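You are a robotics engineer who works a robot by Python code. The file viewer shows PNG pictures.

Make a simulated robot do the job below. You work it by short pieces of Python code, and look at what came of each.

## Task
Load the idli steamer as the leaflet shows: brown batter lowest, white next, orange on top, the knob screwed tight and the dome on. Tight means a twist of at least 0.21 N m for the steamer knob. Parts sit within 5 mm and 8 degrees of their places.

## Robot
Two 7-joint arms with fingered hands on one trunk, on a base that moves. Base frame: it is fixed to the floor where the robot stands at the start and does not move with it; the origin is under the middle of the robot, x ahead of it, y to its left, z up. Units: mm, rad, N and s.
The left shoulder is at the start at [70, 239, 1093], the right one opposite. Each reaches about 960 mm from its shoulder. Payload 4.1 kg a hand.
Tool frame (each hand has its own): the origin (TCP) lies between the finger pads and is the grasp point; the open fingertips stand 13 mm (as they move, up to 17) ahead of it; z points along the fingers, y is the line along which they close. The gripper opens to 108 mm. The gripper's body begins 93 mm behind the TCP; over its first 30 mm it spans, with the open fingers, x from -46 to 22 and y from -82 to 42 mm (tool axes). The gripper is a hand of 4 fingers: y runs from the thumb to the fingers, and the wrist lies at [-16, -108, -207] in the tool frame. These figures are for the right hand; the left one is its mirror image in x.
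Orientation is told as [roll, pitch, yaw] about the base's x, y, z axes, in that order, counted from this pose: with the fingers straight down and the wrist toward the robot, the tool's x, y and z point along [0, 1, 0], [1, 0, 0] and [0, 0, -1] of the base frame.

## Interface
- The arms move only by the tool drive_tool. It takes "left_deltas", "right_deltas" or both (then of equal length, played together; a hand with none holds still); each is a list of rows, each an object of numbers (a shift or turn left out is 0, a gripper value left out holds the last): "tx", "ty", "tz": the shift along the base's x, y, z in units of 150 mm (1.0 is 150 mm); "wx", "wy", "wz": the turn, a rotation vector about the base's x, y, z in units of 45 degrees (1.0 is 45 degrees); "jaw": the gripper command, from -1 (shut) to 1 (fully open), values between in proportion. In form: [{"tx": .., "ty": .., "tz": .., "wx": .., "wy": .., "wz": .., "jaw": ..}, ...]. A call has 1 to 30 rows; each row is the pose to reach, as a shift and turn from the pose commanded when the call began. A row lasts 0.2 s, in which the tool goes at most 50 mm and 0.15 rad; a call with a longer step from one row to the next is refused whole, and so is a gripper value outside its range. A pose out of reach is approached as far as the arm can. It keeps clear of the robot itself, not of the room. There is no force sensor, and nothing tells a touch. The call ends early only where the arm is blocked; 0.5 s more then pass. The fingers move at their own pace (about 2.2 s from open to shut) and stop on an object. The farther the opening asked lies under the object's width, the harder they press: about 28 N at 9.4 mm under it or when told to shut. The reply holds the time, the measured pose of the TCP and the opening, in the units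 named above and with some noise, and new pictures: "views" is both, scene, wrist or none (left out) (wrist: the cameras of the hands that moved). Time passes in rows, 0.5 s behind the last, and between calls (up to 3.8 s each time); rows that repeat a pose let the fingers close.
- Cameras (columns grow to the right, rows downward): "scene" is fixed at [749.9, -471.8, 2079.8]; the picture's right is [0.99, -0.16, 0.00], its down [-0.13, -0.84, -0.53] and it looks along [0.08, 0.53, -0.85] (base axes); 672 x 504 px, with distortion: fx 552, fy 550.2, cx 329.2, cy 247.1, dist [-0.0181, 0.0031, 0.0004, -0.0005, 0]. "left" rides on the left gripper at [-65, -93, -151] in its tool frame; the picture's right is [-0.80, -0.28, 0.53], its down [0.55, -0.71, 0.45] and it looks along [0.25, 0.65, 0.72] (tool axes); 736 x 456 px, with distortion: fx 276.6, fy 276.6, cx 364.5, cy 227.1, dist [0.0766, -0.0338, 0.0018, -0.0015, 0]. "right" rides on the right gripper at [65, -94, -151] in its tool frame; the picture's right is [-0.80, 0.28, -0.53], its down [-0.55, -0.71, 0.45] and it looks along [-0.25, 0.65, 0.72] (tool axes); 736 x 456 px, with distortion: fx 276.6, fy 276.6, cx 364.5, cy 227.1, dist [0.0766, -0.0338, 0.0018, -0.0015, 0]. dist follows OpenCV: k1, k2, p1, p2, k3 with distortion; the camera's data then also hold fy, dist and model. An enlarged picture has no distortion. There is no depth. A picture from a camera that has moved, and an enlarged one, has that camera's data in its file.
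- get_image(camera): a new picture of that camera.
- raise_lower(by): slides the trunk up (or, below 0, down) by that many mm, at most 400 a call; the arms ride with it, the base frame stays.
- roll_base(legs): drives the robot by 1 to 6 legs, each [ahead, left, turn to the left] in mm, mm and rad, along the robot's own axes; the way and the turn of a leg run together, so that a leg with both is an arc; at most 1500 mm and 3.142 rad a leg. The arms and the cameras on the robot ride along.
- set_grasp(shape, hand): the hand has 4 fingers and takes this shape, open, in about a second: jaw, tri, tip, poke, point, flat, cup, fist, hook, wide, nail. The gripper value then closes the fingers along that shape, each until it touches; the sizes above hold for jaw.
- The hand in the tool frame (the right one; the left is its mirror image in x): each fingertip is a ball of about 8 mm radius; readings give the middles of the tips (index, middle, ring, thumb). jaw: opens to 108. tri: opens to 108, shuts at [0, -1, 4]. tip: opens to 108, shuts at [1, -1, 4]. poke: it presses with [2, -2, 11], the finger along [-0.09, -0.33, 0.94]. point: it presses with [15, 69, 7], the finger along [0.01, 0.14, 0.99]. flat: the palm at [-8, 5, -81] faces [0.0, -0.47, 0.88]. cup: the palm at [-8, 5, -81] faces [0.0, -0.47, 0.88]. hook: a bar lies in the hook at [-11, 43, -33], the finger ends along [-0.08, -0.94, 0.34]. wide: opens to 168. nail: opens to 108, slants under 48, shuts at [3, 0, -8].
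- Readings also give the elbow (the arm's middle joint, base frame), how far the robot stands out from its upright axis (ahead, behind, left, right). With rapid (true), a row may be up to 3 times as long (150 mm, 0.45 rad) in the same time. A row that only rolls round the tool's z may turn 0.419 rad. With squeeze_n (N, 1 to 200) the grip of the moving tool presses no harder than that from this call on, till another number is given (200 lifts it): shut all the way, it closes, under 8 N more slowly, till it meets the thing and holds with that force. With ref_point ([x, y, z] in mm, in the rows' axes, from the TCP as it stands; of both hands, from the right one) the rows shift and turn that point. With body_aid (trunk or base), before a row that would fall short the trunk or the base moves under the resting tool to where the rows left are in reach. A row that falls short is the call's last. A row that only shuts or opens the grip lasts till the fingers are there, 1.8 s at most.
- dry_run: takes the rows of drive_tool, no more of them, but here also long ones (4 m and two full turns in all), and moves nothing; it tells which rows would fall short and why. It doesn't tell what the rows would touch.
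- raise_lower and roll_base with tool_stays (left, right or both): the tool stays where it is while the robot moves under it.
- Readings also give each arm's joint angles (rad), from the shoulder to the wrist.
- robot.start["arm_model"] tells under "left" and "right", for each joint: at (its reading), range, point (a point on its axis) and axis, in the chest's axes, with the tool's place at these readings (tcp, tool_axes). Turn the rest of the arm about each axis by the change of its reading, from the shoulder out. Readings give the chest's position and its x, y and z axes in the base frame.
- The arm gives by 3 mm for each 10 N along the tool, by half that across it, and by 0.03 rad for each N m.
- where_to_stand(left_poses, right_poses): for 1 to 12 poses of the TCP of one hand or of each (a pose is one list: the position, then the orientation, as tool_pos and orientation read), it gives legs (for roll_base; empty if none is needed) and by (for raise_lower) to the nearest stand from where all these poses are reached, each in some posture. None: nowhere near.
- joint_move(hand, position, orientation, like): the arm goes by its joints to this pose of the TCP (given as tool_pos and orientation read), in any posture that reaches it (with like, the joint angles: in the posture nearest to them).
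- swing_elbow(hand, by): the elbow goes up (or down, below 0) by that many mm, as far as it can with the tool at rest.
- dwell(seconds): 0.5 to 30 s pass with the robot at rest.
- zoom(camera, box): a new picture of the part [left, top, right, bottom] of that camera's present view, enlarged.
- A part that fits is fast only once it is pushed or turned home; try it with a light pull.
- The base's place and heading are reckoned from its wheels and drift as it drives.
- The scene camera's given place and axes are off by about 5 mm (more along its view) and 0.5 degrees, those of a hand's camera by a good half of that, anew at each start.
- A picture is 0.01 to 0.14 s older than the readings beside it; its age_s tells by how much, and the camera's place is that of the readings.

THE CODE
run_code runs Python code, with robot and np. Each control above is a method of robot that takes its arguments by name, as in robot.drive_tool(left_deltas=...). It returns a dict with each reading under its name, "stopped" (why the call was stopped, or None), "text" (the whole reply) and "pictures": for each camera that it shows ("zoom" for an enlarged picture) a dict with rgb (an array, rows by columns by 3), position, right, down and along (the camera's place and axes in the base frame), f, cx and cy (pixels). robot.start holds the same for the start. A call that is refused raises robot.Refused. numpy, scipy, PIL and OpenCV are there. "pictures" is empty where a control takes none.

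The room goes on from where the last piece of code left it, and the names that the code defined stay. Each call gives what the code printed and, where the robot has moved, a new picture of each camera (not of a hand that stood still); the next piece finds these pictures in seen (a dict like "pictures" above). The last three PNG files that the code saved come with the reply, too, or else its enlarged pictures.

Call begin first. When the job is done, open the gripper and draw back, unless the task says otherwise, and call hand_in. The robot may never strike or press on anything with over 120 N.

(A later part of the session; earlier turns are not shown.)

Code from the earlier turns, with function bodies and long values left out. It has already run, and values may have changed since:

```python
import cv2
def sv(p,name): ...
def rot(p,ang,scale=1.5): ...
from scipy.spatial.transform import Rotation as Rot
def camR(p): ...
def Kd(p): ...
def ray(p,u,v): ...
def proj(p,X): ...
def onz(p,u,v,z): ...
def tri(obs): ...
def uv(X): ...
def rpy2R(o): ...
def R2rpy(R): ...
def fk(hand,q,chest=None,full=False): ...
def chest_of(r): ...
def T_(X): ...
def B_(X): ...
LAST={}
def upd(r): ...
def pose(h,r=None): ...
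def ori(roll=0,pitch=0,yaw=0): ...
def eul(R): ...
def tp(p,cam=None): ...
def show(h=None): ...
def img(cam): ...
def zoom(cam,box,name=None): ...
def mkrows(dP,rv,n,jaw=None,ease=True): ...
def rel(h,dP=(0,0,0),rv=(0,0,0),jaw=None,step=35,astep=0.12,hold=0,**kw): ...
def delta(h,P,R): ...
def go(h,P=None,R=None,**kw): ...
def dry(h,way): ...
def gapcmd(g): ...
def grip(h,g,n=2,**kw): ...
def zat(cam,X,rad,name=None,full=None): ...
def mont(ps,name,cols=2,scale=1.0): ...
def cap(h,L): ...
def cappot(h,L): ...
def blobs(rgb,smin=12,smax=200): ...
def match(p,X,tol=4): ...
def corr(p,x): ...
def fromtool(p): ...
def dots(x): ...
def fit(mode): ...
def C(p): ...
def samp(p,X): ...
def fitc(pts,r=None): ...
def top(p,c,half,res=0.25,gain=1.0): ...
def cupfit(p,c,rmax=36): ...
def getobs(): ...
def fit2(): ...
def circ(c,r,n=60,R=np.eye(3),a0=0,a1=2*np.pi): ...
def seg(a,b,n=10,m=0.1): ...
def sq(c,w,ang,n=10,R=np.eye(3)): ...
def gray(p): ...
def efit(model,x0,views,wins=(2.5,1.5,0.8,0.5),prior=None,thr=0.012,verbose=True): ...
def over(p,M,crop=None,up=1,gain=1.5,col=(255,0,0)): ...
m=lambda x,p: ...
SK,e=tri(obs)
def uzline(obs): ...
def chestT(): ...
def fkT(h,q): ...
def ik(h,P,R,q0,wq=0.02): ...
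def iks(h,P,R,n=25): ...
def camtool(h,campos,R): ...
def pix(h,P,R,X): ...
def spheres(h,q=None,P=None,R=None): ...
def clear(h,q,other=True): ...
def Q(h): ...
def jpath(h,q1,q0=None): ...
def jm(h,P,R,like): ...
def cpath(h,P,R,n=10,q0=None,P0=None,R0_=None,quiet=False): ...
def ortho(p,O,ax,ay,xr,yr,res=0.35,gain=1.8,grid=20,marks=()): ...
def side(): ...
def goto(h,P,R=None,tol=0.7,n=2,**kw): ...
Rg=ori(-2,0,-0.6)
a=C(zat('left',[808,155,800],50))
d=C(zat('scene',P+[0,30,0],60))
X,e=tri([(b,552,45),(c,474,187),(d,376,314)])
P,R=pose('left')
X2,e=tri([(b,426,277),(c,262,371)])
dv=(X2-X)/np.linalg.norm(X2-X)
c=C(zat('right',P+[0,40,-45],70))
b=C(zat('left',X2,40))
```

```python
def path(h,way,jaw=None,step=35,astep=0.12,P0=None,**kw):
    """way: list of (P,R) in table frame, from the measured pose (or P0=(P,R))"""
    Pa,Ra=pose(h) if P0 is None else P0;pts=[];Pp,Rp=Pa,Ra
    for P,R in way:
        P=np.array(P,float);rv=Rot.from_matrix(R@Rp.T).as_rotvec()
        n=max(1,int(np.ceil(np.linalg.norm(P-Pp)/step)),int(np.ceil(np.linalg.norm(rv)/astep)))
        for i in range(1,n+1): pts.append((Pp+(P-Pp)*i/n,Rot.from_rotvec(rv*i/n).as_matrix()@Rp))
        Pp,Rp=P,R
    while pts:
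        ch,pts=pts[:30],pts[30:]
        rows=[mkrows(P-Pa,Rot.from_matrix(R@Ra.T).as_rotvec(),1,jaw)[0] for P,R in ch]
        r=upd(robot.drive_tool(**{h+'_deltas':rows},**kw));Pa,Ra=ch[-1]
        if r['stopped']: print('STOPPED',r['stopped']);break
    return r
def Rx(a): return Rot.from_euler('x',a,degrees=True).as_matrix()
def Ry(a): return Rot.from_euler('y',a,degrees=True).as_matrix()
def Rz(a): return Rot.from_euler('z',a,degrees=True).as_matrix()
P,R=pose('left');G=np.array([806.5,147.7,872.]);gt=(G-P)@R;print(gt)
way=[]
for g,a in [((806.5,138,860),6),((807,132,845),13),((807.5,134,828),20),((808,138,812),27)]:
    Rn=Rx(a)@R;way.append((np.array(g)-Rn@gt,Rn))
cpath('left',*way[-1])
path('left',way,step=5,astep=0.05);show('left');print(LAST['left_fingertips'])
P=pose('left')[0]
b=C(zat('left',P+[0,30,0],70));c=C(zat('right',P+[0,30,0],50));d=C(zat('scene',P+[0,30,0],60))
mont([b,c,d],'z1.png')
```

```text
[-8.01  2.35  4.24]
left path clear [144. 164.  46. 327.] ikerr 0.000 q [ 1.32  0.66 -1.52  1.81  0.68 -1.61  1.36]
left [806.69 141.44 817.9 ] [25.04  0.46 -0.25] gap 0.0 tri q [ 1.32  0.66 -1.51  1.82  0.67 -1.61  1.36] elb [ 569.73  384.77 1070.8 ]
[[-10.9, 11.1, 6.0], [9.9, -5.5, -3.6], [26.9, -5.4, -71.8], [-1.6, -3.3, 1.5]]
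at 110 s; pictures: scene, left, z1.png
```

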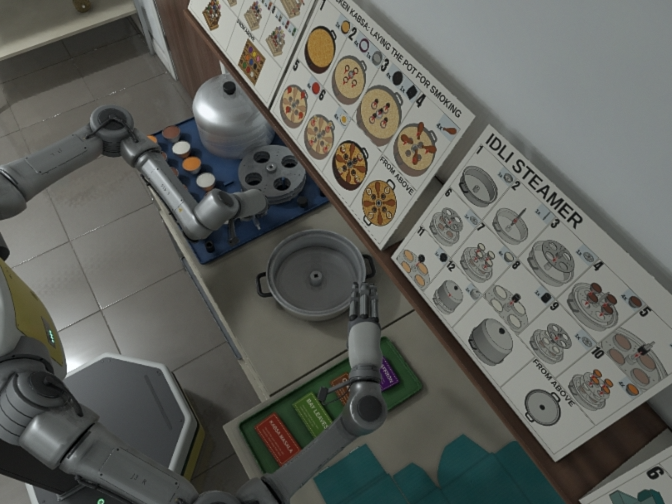

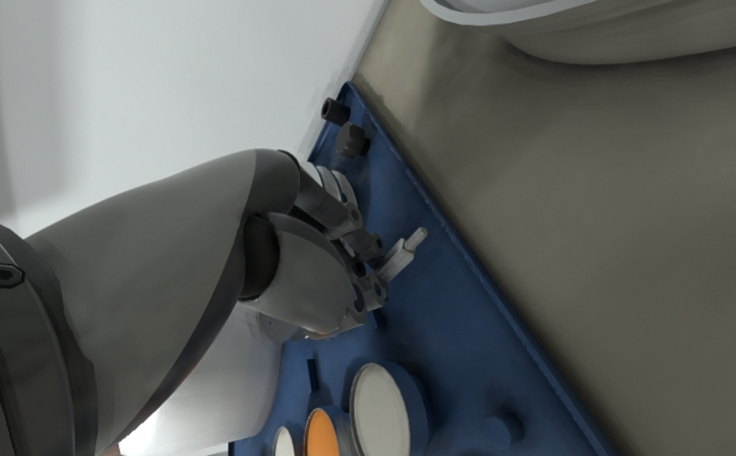

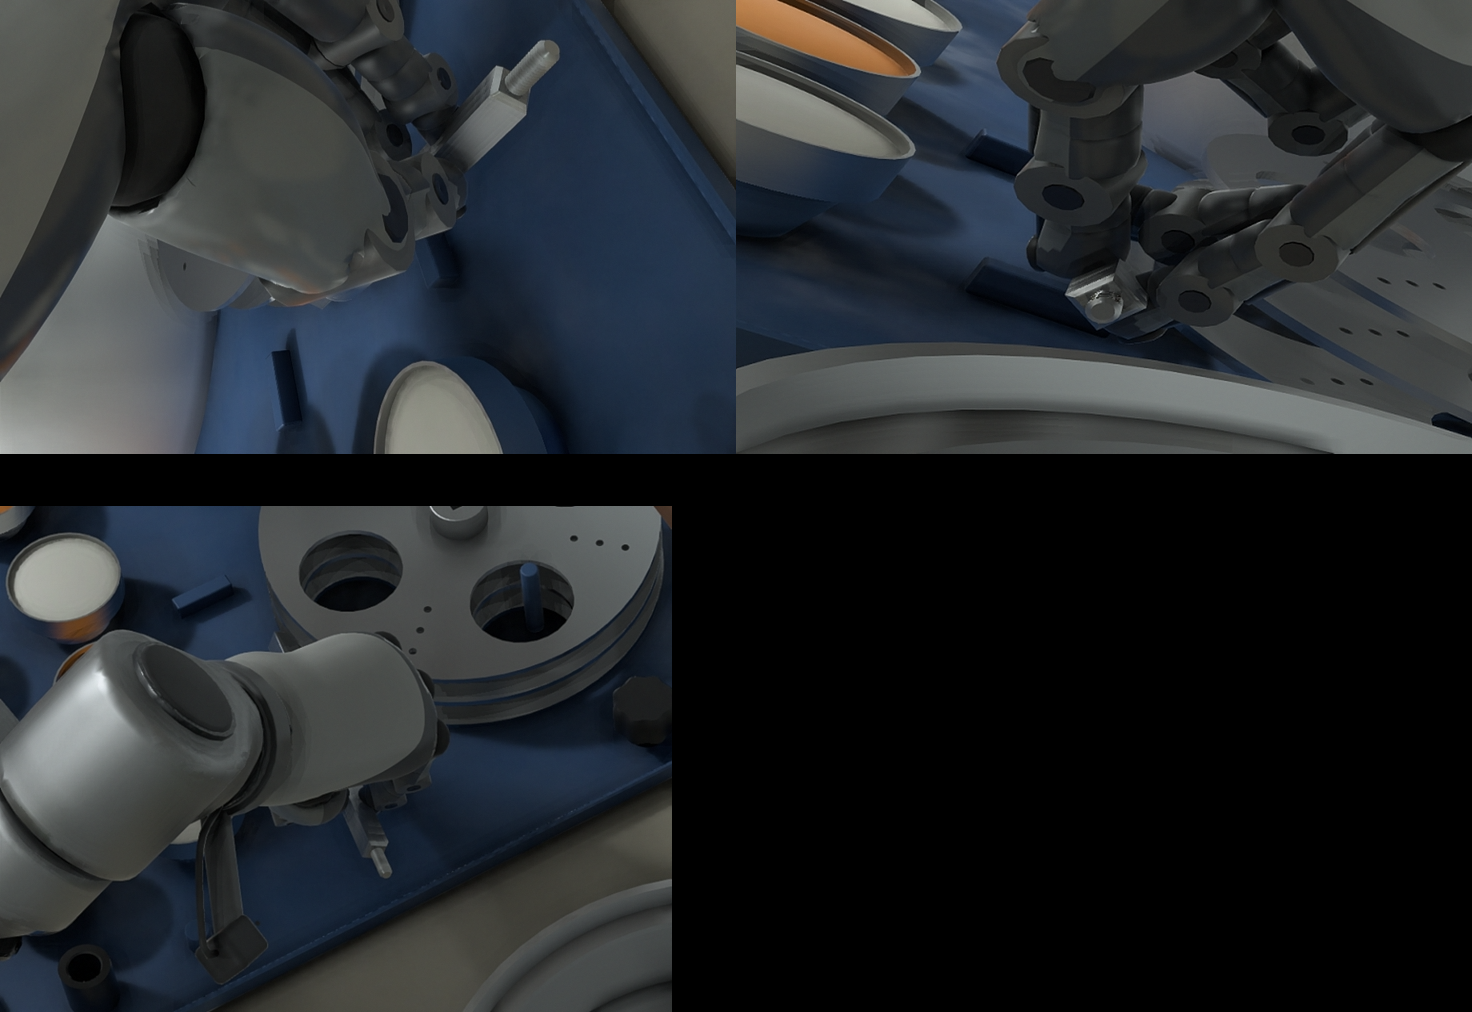

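```python
print(tri([(b,550,50),(c,1102-736,305),(d,386,873-506)]))
rel('left',(0,3,-10.5),step=3);show('left')
grip('left',20,n=2,squeeze_n=12);print(LAST['left_fingertips'])
rel('left',(0,-8,45),step=10)
upd(robot.set_grasp(shape='tip',hand='left'));grip('left',20)
Rg=ori(25,0,0)
goto('left',(808,115,860),Rg,n=1);show('left')
a=C(zat('left',[808,160,800],70));b=C(zat('scene',[808,165,810],60));c=C(zat('right',[808,165,815],50))
mont([a,b,c],'z1.png')
```

```text
(array([801.5 ,  86.35, 820.68]), array([0.65, 0.22, 0.57]))
left [807.34 145.52 808.7 ] [25.1   0.34 -0.31] gap 0.0 tri q [ 1.3   0.66 -1.52  1.8   0.66 -1.6   1.37] elb [ 567.65  386.53 1062.8 ]
[[-9.7, 16.8, 3.6], [9.3, 21.1, 5.5], [26.4, -7.9, -59.5], [0.2, -17.7, 3.5]]
left [805.44 114.17 858.4 ] [24.75  0.06  0.09] gap 21.2 tip q [ 1.39  0.63 -1.47  1.82  0.75 -1.68  1.36] elb [ 581.03  365.31 1087.7 ]
at 120 s; pictures: scene, left, z1.png
```

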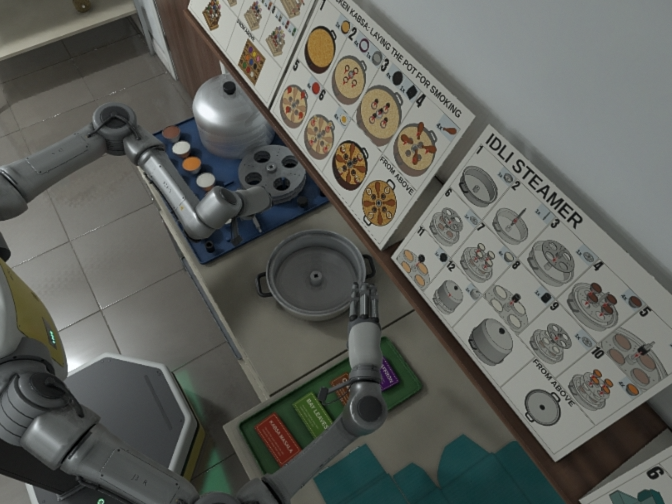

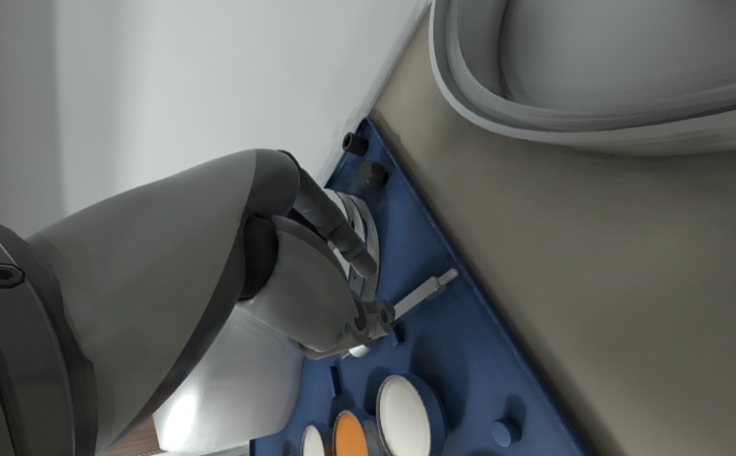

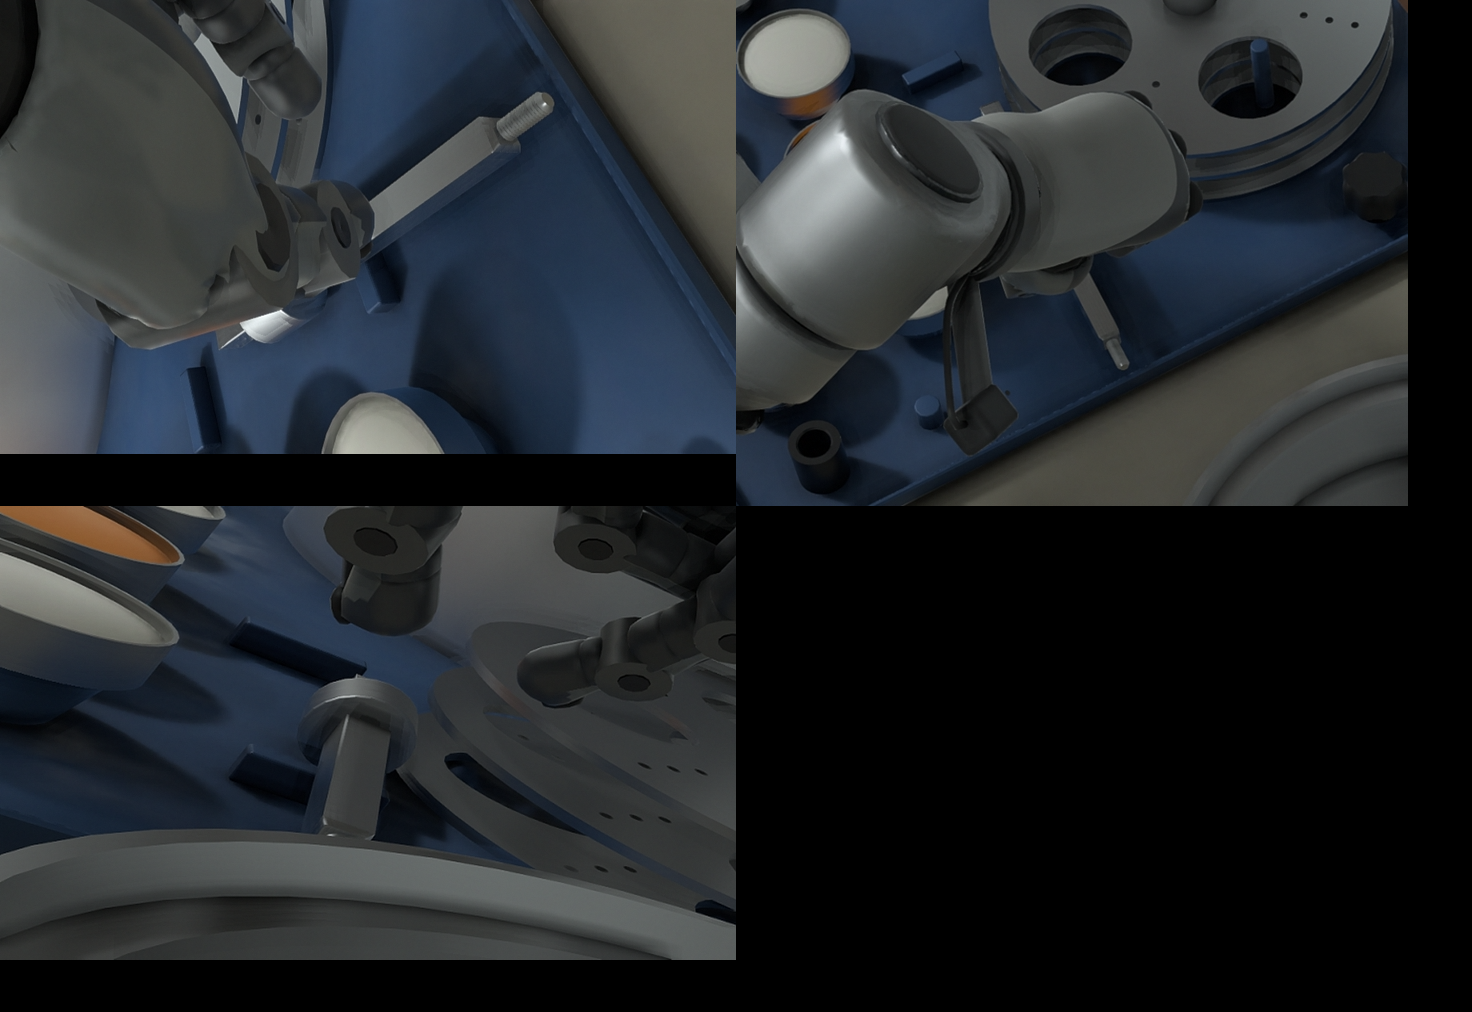

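```python
Xt,e=tri([(a,543,102),(b,387,366)]);print(Xt,e)
print(onz(b,254,104,800),onz(a,218,338,800))
# small move test, measured by image shift on the tray corner parts
def shift(p1,p2):
    g1=cv2.cvtColor(p1['rgb'],cv2.COLOR_RGB2GRAY).astype(np.float32);g2=cv2.cvtColor(p2['rgb'],cv2.COLOR_RGB2GRAY).astype(np.float32)
    return g1,g2
def track(p1,p2,c,hw=30,sr=60):
    g1,g2=shift(p1,p2);u,v=[int(round(x)) for x in c]
    t=g1[v-hw:v+hw+1,u-hw:u+hw+1];u0=max(0,u-hw-sr);v0=max(0,v-hw-sr)
    S=cv2.matchTemplate(g2[v0:v+hw+sr+1,u0:u+hw+sr+1],t,cv2.TM_CCOEFF_NORMED);j,i=np.unravel_index(S.argmax(),S.shape)
    dx=dy=0
    if 0<i<S.shape[1]-1: dx=0.5*(S[j,i-1]-S[j,i+1])/(S[j,i-1]-2*S[j,i]+S[j,i+1])
    if 0<j<S.shape[0]-1: dy=0.5*(S[j-1,i]-S[j+1,i])/(S[j-1,i]-2*S[j,i]+S[j+1,i])
    return np.array([u0+i+hw+dx+c[0]-u,v0+j+hw+dy+c[1]-v]),S.max()
P,R=pose('left');F=P+np.array(LAST['left_fingertips'][0])@R.T
fs=img('scene');fr_=img('right')
r0=C(zat('right',F,30,full=fr_));s0=C(zat('scene',F,30,full=fs))
c0=proj(r0,F)[0];cmd=np.zeros(3)
for d in [(1,0,0),(1,0,0),(1,0,0),(1,0,0),(-1,0,0),(-1,0,0),(-1,0,0),(-1,0,0),(0,0,1),(0,0,1),(0,0,-1),(0,0,-1),(0,0,0),(0.4,0,0),(0.4,0,0)]:
    rel('left',d);cmd+=d
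    r1=C(zat('right',F,30,full=fr_));c1,q=track(r0,r1,c0)
    o,dd=ray(r0,*c1);X=o+dd*(F[1]-o[1])/dd[1]
    print(cmd,'read',pose('left')[0]-P,'seen',X-F,round(float(q),2))
```

```text
[805.42  91.42 797.43] [0.2 0.2]
[823.72 260.16 800.  ] [819.51 256.49 800.  ]
[1. 0. 0.] read [1.77 1.86 1.1 ] seen [ 0.69 -0.    0.1 ] 0.99
[2. 0. 0.] read [1.83 1.5  1.2 ] seen [ 0.93 -0.    0.  ] 0.97
[3. 0. 0.] read [ 4.01 -0.29  0.1 ] seen [ 1.67 -0.    0.29] 0.98
[4. 0. 0.] read [ 4.38  1.62 -0.8 ] seen [ 3.52 -0.   -1.6 ] 0.97
[3. 0. 0.] read [ 5.26  1.13 -1.  ] seen [ 2.34 -0.   -1.46] 0.98
[2. 0. 0.] read [ 5.21  1.27 -1.  ] seen [ 2.21 -0.   -1.5 ] 0.98
[1. 0. 0.] read [ 1.83  2.26 -1.7 ] seen [ 1.58 -0.   -1.31] 0.98
[0. 0. 0.] read [ 2.02  0.66 -0.7 ] seen [ 0.72 -0.   -1.32] 0.97
[0. 0. 1.] read [1.53 2.83 0.4 ] seen [-0.52 -0.    0.06] 0.99
[0. 0. 2.] read [2.86 1.61 1.4 ] seen [-0.08 -0.    1.14] 0.98
[0. 0. 1.] read [1.01 0.33 1.  ] seen [ 0.1  -0.    0.11] 0.99
[0. 0. 0.] read [ 1.16  1.46 -0.4 ] seen [-0.52 -0.   -0.95] 0.99
[0. 0. 0.] read [ 1.29  1.51 -0.4 ] seen [-0.57 -0.   -0.92] 0.99
[0.4 0.  0. ] read [ 2.95  1.57 -1.  ] seen [ 0.54 -0.   -1.65] 0.97
[0.8 0.  0. ] read [2.7  0.48 0.9 ] seen [ 1.07 -0.   -1.18] 0.99
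at 127 s; pictures: scene, 280_zoom.png, 282_zoom.png, 284_zoom.png
```

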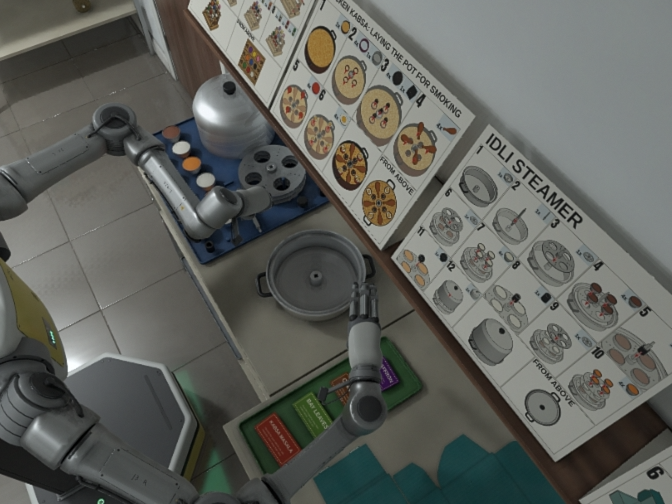

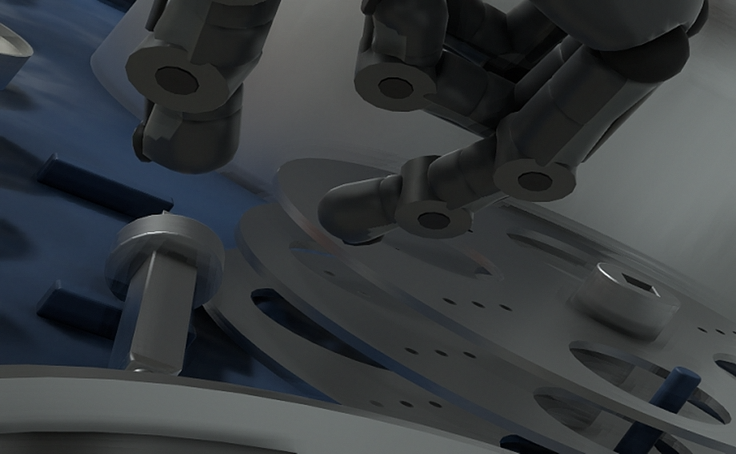

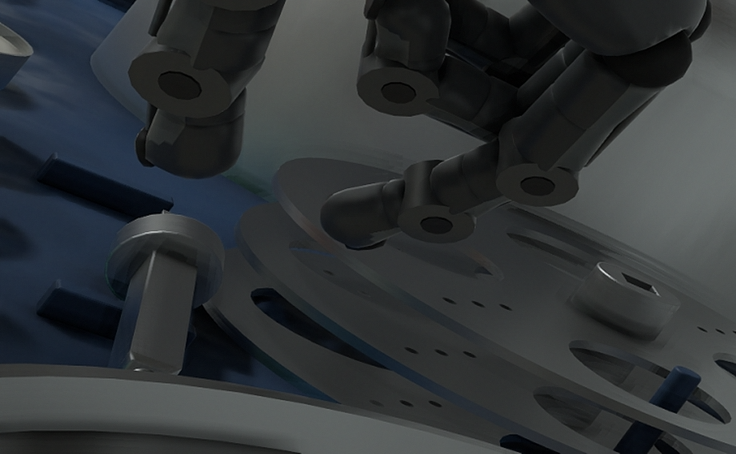

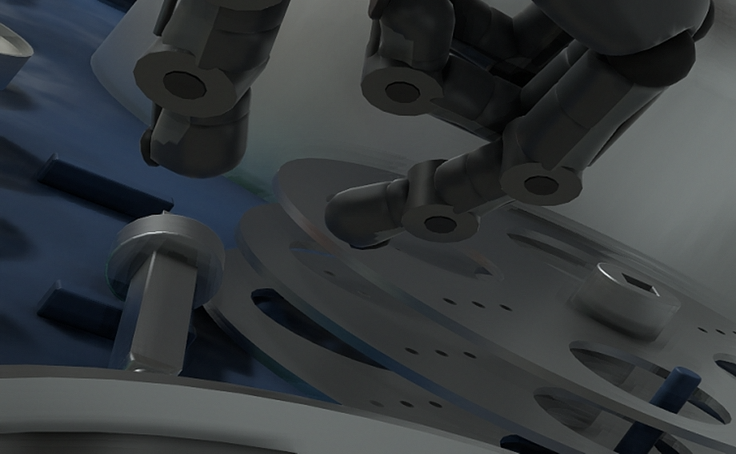

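```python
EST={h:list(pose(h)) for h in('left','right')}
def est_update(h,dP,rv,r):
    P,R=EST[h];P=P+dP;R=Rot.from_rotvec(rv).as_matrix()@R
    Pm,Rm=pose(h);big=np.linalg.norm(dP)+300*np.linalg.norm(rv)
    al=1.0 if (r['stopped'] or np.linalg.norm(Pm-P)>6) else (0.3 if big<15 else 0.5 if big<80 else 0.75)
    EST[h]=[P+al*(Pm-P),Rot.from_rotvec(al*Rot.from_matrix(Rm@R.T).as_rotvec()).as_matrix()@R]
def path(h,way,jaw=None,step=35,astep=0.12,hold=0,free=True,**kw):
    Pa,Ra=EST[h];pts=[];Pp,Rp=Pa,Ra;P00,R00=Pa,Ra
    for P,R in way:
        P=Pp if P is None else np.array(P,float);R=Rp if R is None else R;rv=Rot.from_matrix(R@Rp.T).as_rotvec()
        n=max(1,int(np.ceil(np.linalg.norm(P-Pp)/step)),int(np.ceil(np.linalg.norm(rv)/astep)))
        for i in range(1,n+1): pts.append((Pp+(P-Pp)*i/n,Rot.from_rotvec(rv*i/n).as_matrix()@Rp))
        Pp,Rp=P,R
    pts+=[pts[-1]]*hold
    while pts:
        ch,pts=pts[:30],pts[30:]
        rows=[mkrows(P-Pa,Rot.from_matrix(R@Ra.T).as_rotvec(),1,jaw)[0] for P,R in ch]
        r=upd(robot.drive_tool(**{h+'_deltas':rows},**kw));Pa,Ra=ch[-1]
        if r['stopped']: print('STOPPED',r['stopped']);break
    if free or r['stopped']: est_update(h,Pa-P00,Rot.from_matrix(Ra@R00.T).as_rotvec(),r)
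    else: EST[h]=[Pa,Ra]
    return r
def go(h,P=None,R=None,**kw): return path(h,[(P,R)],**kw)
def rel(h,dP=(0,0,0),rv=(0,0,0),**kw): return path(h,[(EST[h][0]+np.array(dP,float),Rot.from_rotvec(rv).as_matrix()@EST[h][1])],**kw)
def sync(h): EST[h]=list(pose(h))
def rodmodel(B,Rr,p,parts='tcs'):
    # Rr columns: x,y across faces, z from tang end to stud
    out=[];c=(p['position']-B)@Rr
    def edges(z0,z1,n):
        for sx in(-1,1):
            for sy in(-1,1):
                if sx*c[0]>5 or sy*c[1]>5: out.append(seg(B+Rr@[5*sx,5*sy,z0],B+Rr@[5*sx,5*sy,z1],n,0))
                else: out.append(seg(B+Rr@[-5*sx,-5*sy,z0],B+Rr@[-5*sx,-5*sy,z1],n,0))
    if 't' in parts: edges(2,16,8)
    if 's' in parts: edges(62,125,14)
    if 'u' in parts: edges(125,154,14)
    if 'c' in parts:
        a=np.arctan2(c[1],c[0]);d=np.arccos(12/np.hypot(*c[:2]))
        for s in(-1,1):
            o=12*np.array([np.cos(a+s*d),np.sin(a+s*d)]);out.append(seg(B+Rr@np.r_[o,31],B+Rr@np.r_[o,53],8,0))
        out.append(circ(B+Rr@[0,0,30],12,14,Rr,a-1.3,a+1.3));out.append(circ(B+Rr@[0,0,54],12,14,Rr,a-1.3,a+1.3))
    return np.vstack(out)
def rodR(yaw,sl,spin=0): return Rz(yaw)@Rx(90-sl)@Rz(spin)
mm=lambda x,p:rodmodel(np.array([x[0],Xt[1],x[1]])-174*rodR(x[2],x[3])[:,2],rodR(x[2],x[3]),p,'su')
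x=efit(mm,[805.4,798.5,-5.5,1.0],[a,b,c],wins=(2,1.5,1),prior=[2,2,2,1])
mont([over(p,mm(x,p),200,1) for p in (a,b,c)],'z1.png',cols=3)
```

```text
fit [806.32 795.09  -5.68   1.68] | med/inl 0.09/66% 0.16/61% 0.41/22%
at 127 s; pictures: z1.png
```

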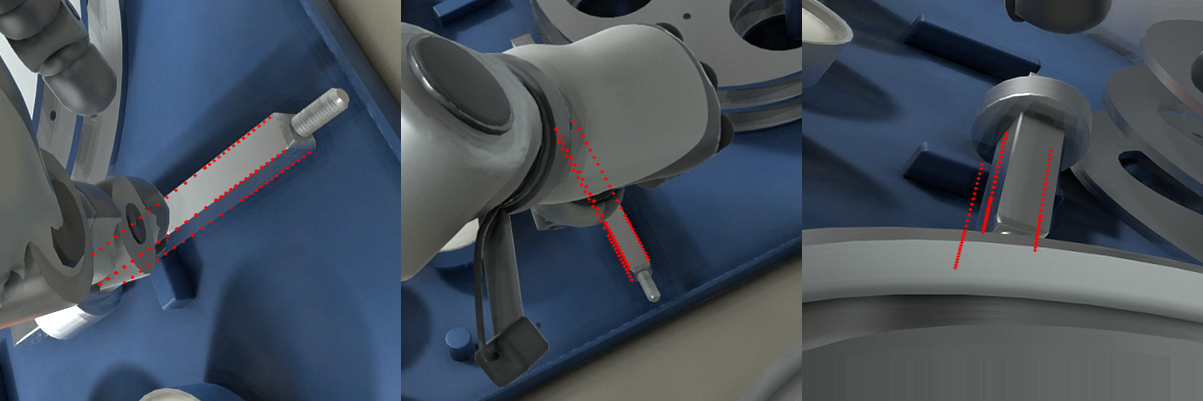

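```python
def tp(p,cam=None):
    q=dict(p)
    for k in('position','right','down','along'): q[k]=T_(p[k])
    q['cam']=cam
    if cam in('left','right'): q['tool']=(EST[cam][0].copy(),EST[cam][1].copy())
    return q
Rg=Rz(-5.7)@ori(30,0,0)
BALL=np.array([0,-1.5,3.7])
G=np.array([809.5,121.5,798.0])
go('left',G+[0,0,25]-Rg@BALL,Rg,step=15);print(clear('left',Q('left')))
go('left',G-Rg@BALL,Rg,step=6);show('left');print(EST['left'][0],LAST['left_fingertips'])
a=C(zat('left',G,35))
grip('left',0,n=1,squeeze_n=12);grip('left',0,n=2);print(LAST['left_finger_gap'],LAST['left_fingertips'])
b=C(zat('left',G,35));c=C(zat('right',G,30))
mont([a,b,c],'z1.png',cols=3,scale=0.65)
```

```text
[193. 164.  53. 310.]
left [810.36 120.66 799.4 ] [29.85 -0.17 -5.98] gap 21.2 tip q [ 1.32  0.59 -1.58  1.76  0.61 -1.6   1.31] elb [ 576.26  357.67 1061.7 ]
[810.59 120.08 800.3 ] [[0.1, 17.7, 3.6], [8.3, -3.8, -50.4], [26.8, -6.4, -60.7], [0.9, -18.2, 2.8]]
9.7 [[-1.1, 11.3, 3.7], [9.4, -2.3, -63.2], [26.8, -4.8, -70.6], [-0.6, -9.7, 1.6]]
at 132 s; pictures: scene, left, z1.png
```

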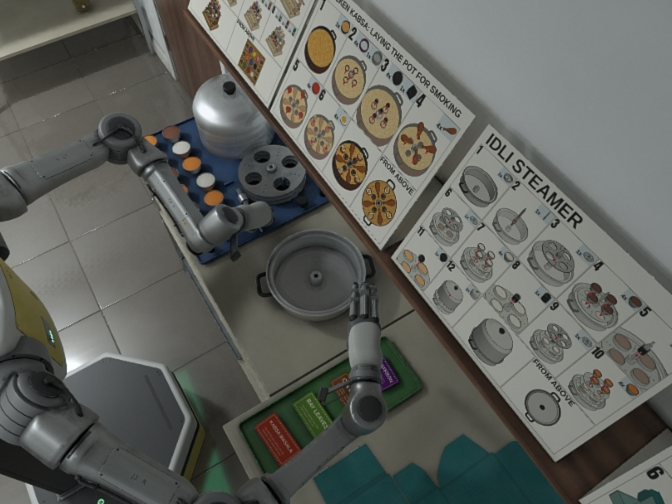

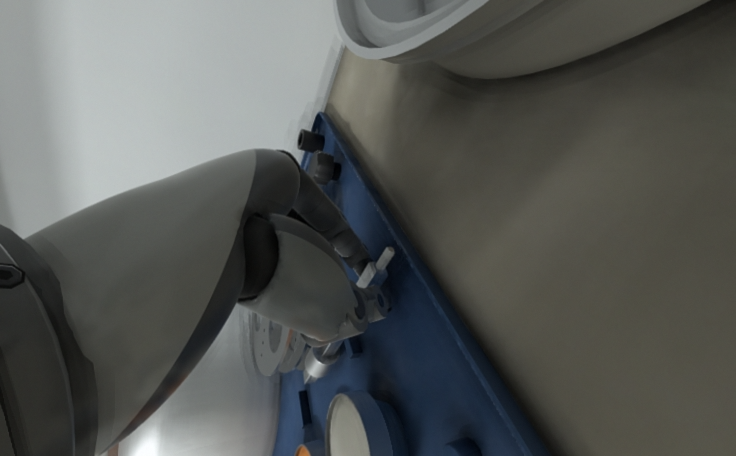

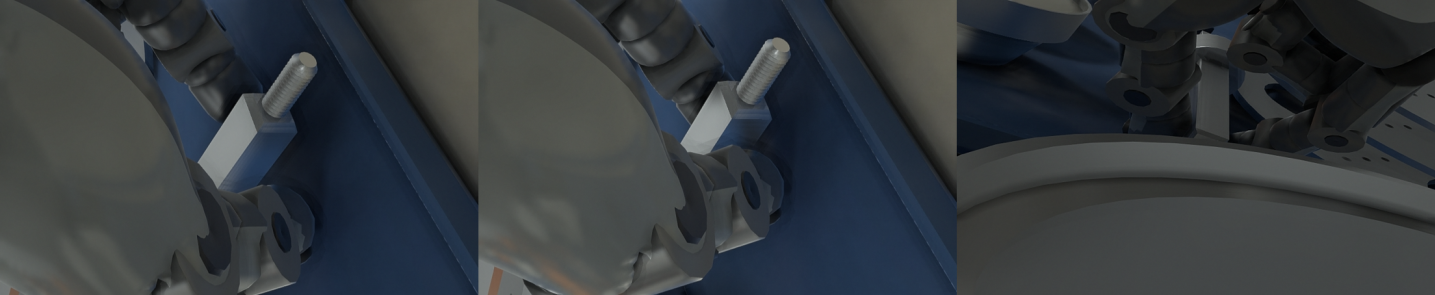

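```python
def intool(p,u,v,y=0.0):
    P,R=p['tool'];o,d=ray(p,u,v);o=(o-P)@R;d=d@R;return o+d*(y-o[1])/d[1]
t=intool(b,(781-478.4)/.65,45/.65,0.8);ax=np.array([np.cos(np.radians(31)),0,np.sin(np.radians(31))]);nn=np.array([-ax[2],0,ax[0]])
for f in (0,3): q=np.array(LAST['left_fingertips'][f])-t;print('along',q@ax,'below axis',q@nn)
BALL=np.array([-0.8,0.8,2.8]);G=EST['left'][0]+EST['left'][1]@BALL;print(G)
D=Rz(-5.7)@np.array([0,1.,0])
def lad(al,s):
    Rn=Rz(-5.7)@ori(30-al,0,0);g=G+D*s;g[2]=790+144*np.sin(np.radians(al));return g-Rn@BALL,Rn
path('left',[lad(6,0),lad(15,0),lad(25,0)],step=6,astep=0.05);print(LAST['left_finger_gap'],LAST['left_fingertips'])
P=EST['left'][0]
b=C(zat('left',P+[0,40,-20],70));c=C(zat('right',P+[0,40,-20],50))
mont([b,c],'z1.png')
```

```text
along 34.47239092451659 below axis 5.816050023524515
along 33.81939461755653 below axis 3.7584796545950536
[811.46 120.7  797.48]
9.5 [[-1.1, 11.3, 3.7], [9.4, -2.3, -63.2], [26.8, -4.8, -70.6], [-0.6, -9.7, 1.6]]
at 135 s; pictures: scene, left, z1.png
```

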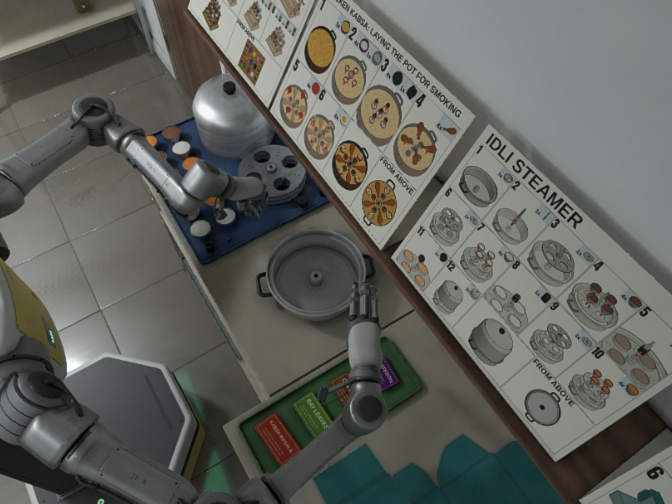

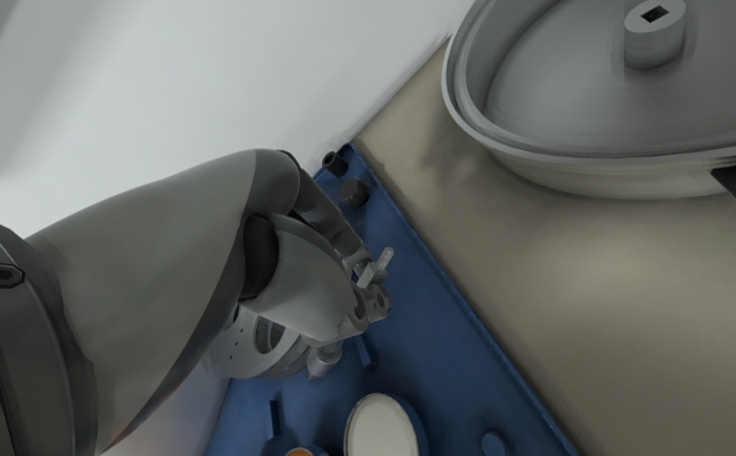

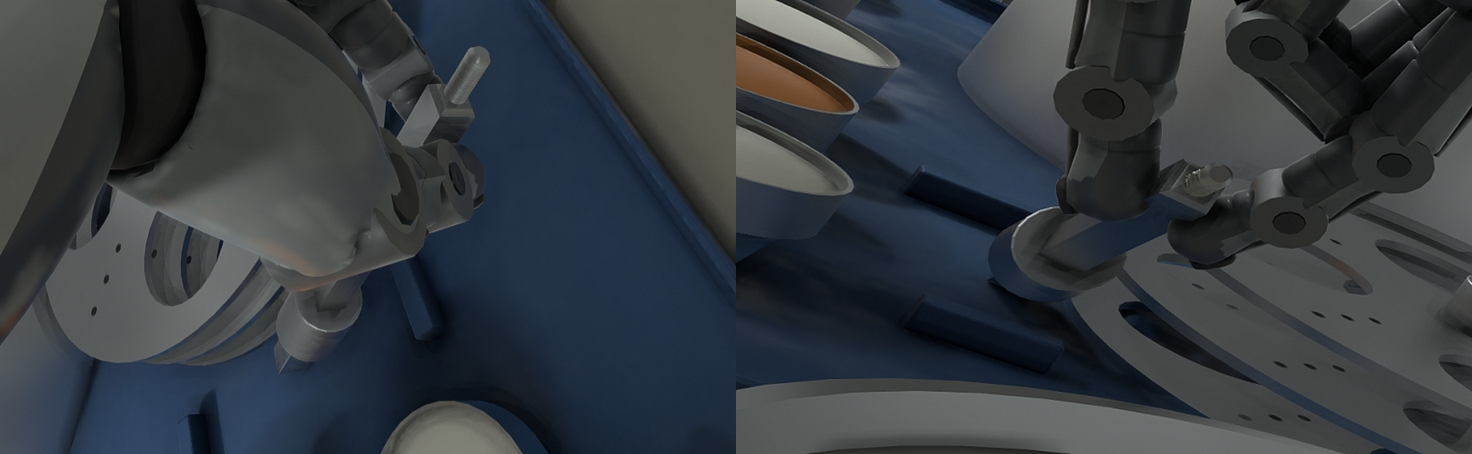

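```python
P,R=EST['left']
t,e=tri([(b,478,54),(c,485,176)]);print((t-P)@R,e)
t2,e=tri([(b,331,303),(c,333,249)]);print((t2-P)@R,e,t2)
t=(t-P)@R;t2=(t2-P)@R;ax=(t2-t)/np.linalg.norm(t2-t);print(ax,np.linalg.norm(t2-t),np.degrees(np.arctan2(ax[2],ax[0])))
nn=np.cross(ax,[0,1,0]);nn/=np.linalg.norm(nn);yy=np.cross(nn,ax)
for f in (0,3): q=np.array(LAST['left_fingertips'][f])-t;print('along',q@ax,'below axis',q@nn,'y',q@yy)
c2=C(zat('right',P,22));
ft=P+np.array(LAST['left_fingertips'])[[0,3]]@R.T
mont([over(c2,ft,150,3,2.2)],'z1.png',cols=1)
```

```text
[-25.48   3.82 -16.82] [0.84 0.84]
[76.04 -1.16 50.45] [2.06 2.06] [816.87 200.91 811.47]
[ 0.83 -0.04  0.55] 121.88040548373706 33.52928729940984
along 31.323776067509844 below axis 3.639443527657618 y 8.76847118904004
along 31.43822577412608 below axis 1.6126944178182094 y -12.244362730030003
at 135 s; pictures: z1.png
```

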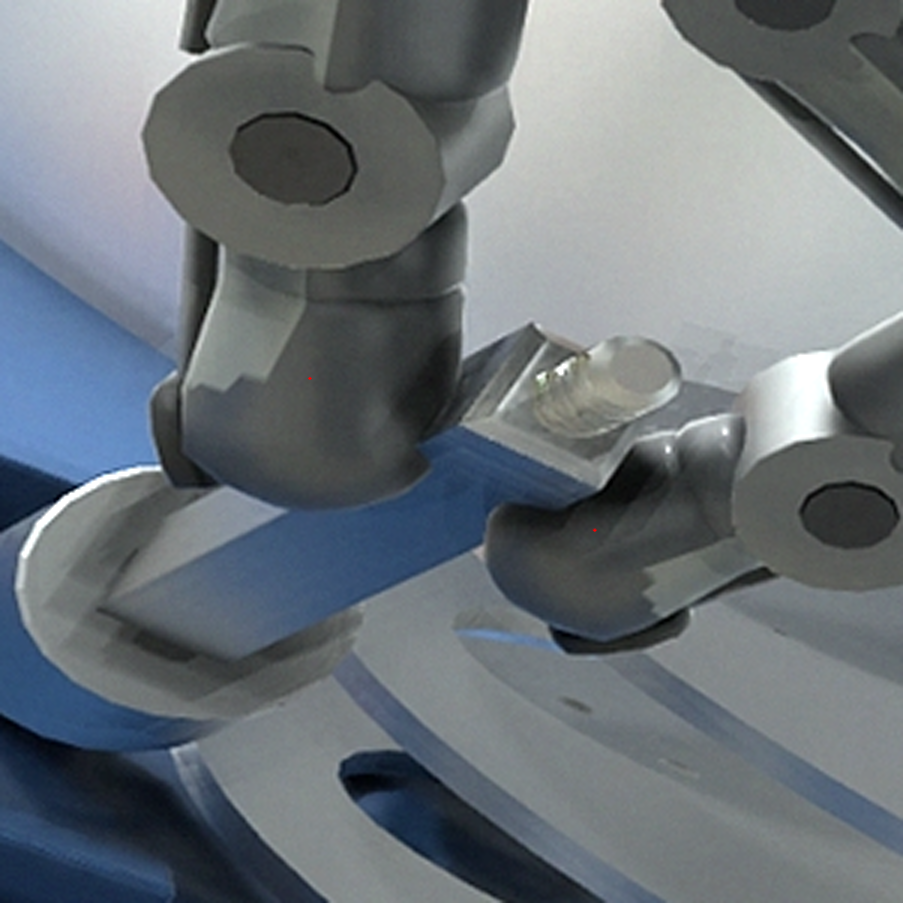

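```python
def lad2(al,du):
    s=max(0,144*(np.cos(np.radians(44))-np.cos(np.radians(al))));P,R=lad(al,s);return P+[du,0,0],R
way=[lad2(35,-2),lad2(44,-4),lad2(55,-5),lad2(65,-6),lad2(75,-7),lad2(83,-8)]
q=Q('left');Pp,Rp=EST['left']
for P,R in way: q,cl,e=cpath('left',P,R,3,q,Pp,Rp);Pp,Rp=P,R
S=spheres('left',q);print('dome clear',(np.hypot(np.maximum(np.hypot(S[:,0]-933.7,S[:,1]-478.4)-123,0),np.maximum(S[:,2]-945,0))-S[:,3]).min())
path('left',way,step=8,astep=0.06);print(LAST['left_finger_gap'],LAST['left_fingertips'])
P,R=lad2(90,-9);P[1]-=12;P[2]+=14
go('left',P,R,step=5,astep=0.04);show('left')
rel('left',(0,-10,40),step=8);print(LAST['left_finger_gap'],LAST['left_fingertips'])
P=EST['left'][0]
b=C(zat('left',P+[0,0,-60],90));c=C(zat('right',P+[0,0,-60],100))
mont([b,c],'z1.png')
```

```text
left path clear [138. 160.  89. 357.] ikerr 0.000 q [ 1.22  0.88 -1.26  1.94  0.81 -1.21  1.36]
left path clear [131. 161. 106. 381.] ikerr 0.000 q [ 1.17  0.94 -1.18  1.96  0.87 -1.1   1.37]
left path clear [126. 160. 120. 414.] ikerr 0.000 q [ 1.1   1.03 -1.1   1.97  0.98 -0.92  1.34]
left path clear [127. 158. 131. 449.] ikerr 0.000 q [ 1.03  1.11 -1.03  1.95  1.13 -0.75  1.27]
left path clear [130. 156. 136. 471.] ikerr 0.000 q [ 0.97  1.17 -0.97  1.91  1.35 -0.59  1.13]
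left path clear [140. 155. 135. 493.] ikerr 0.000 q [ 0.9   1.19 -0.9   1.86  1.6  -0.51  0.94]
dome clear 57.45376901309338
9.7 [[-1.1, 11.3, 3.7], [9.4, -2.3, -63.2], [26.8, -4.8, -70.6], [-0.6, -9.7, 1.6]]
left [812.27 214.47 949.4 ] [-59.87   0.06  -5.7 ] gap 9.2 tip q [ 0.86  1.19 -0.83  1.84  1.79 -0.48  0.82] elb [ 416.45  573.9  1060.  ]
8.3 [[-0.6, 9.1, 4.2], [8.4, -2.3, -63.8], [26.8, -4.8, -70.6], [-1.0, -9.5, 2.7]]
at 143 s; pictures: scene, left, z1.png
```

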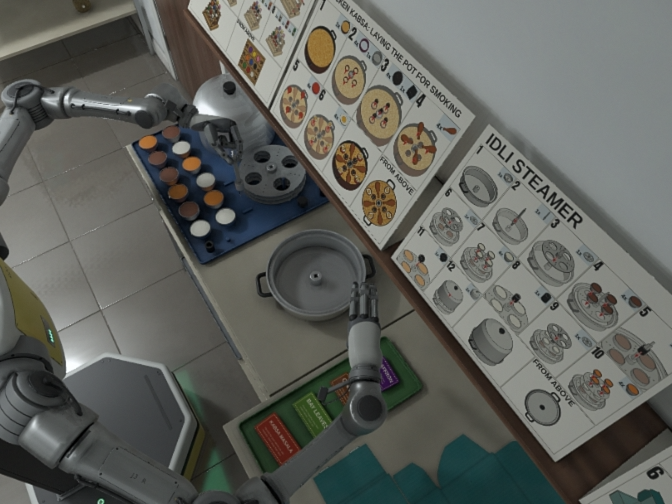

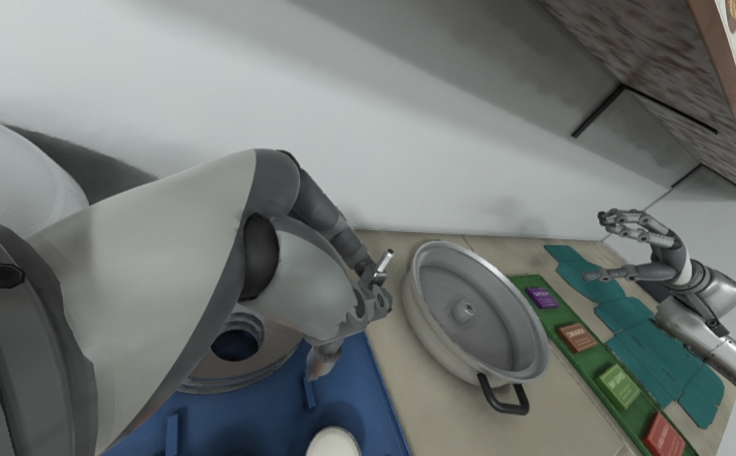

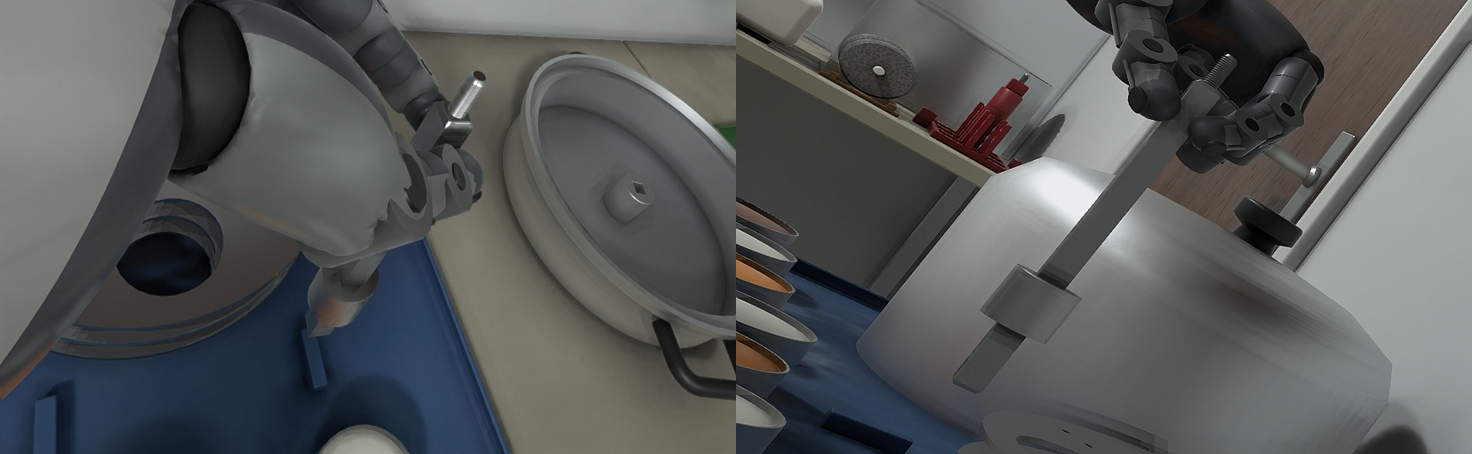

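```python
Rn=Rz(-20.4)@ori(-60,0,0)
way=[(EST['left'][0]+[0,-10,30],EST['left'][1]),(np.r_[SK[:2],1020],Rn),(np.r_[SK[:2],990]-Rn@BALL,Rn)]
q=Q('left');Pp,Rp=EST['left']
for P,R in way: q,cl,e=cpath('left',P,R,4,q,Pp,Rp);Pp,Rp=P,R
path('left',way[:2],step=15,astep=0.05);path('left',way[2:],step=8);show('left');print(LAST['left_fingertips'])
upd(robot.dwell(seconds=1))
a=C(zat('left',SK+[0,0,35],45));b=C(zat('right',SK+[0,0,30],45));c=C(zat('right',SK+[0,0,100],110));d=C(zat('scene',SK+[0,0,40],45))
mont([a,b,c,d],'z1.png')
```

```text
left path clear [103. 154. 193. 483.] ikerr 0.000 q [ 0.98  1.22 -0.84  1.87  1.76 -0.53  0.97]
left path clear [ 38. 100. 215. 167.] ikerr 0.000 q [ 1.32  0.54 -1.01  1.43  1.59 -0.59  1.01]
left path clear [ 45. 100. 187. 169.] ikerr 0.000 q [ 1.28  0.53 -1.03  1.42  1.58 -0.57  0.97]
left [ 859.38 -118.07  990.4 ] [-60.05  -0.06 -20.36] gap 8.5 tip q [ 1.29  0.54 -1.04  1.44  1.57 -0.55  1.  ] elb [ 580.48  345.34 1059.8 ]
[[-0.6, 9.1, 4.2], [8.4, -2.3, -63.8], [26.8, -4.8, -70.6], [-1.0, -9.5, 2.7]]
at 152 s; pictures: scene, left, z1.png
```

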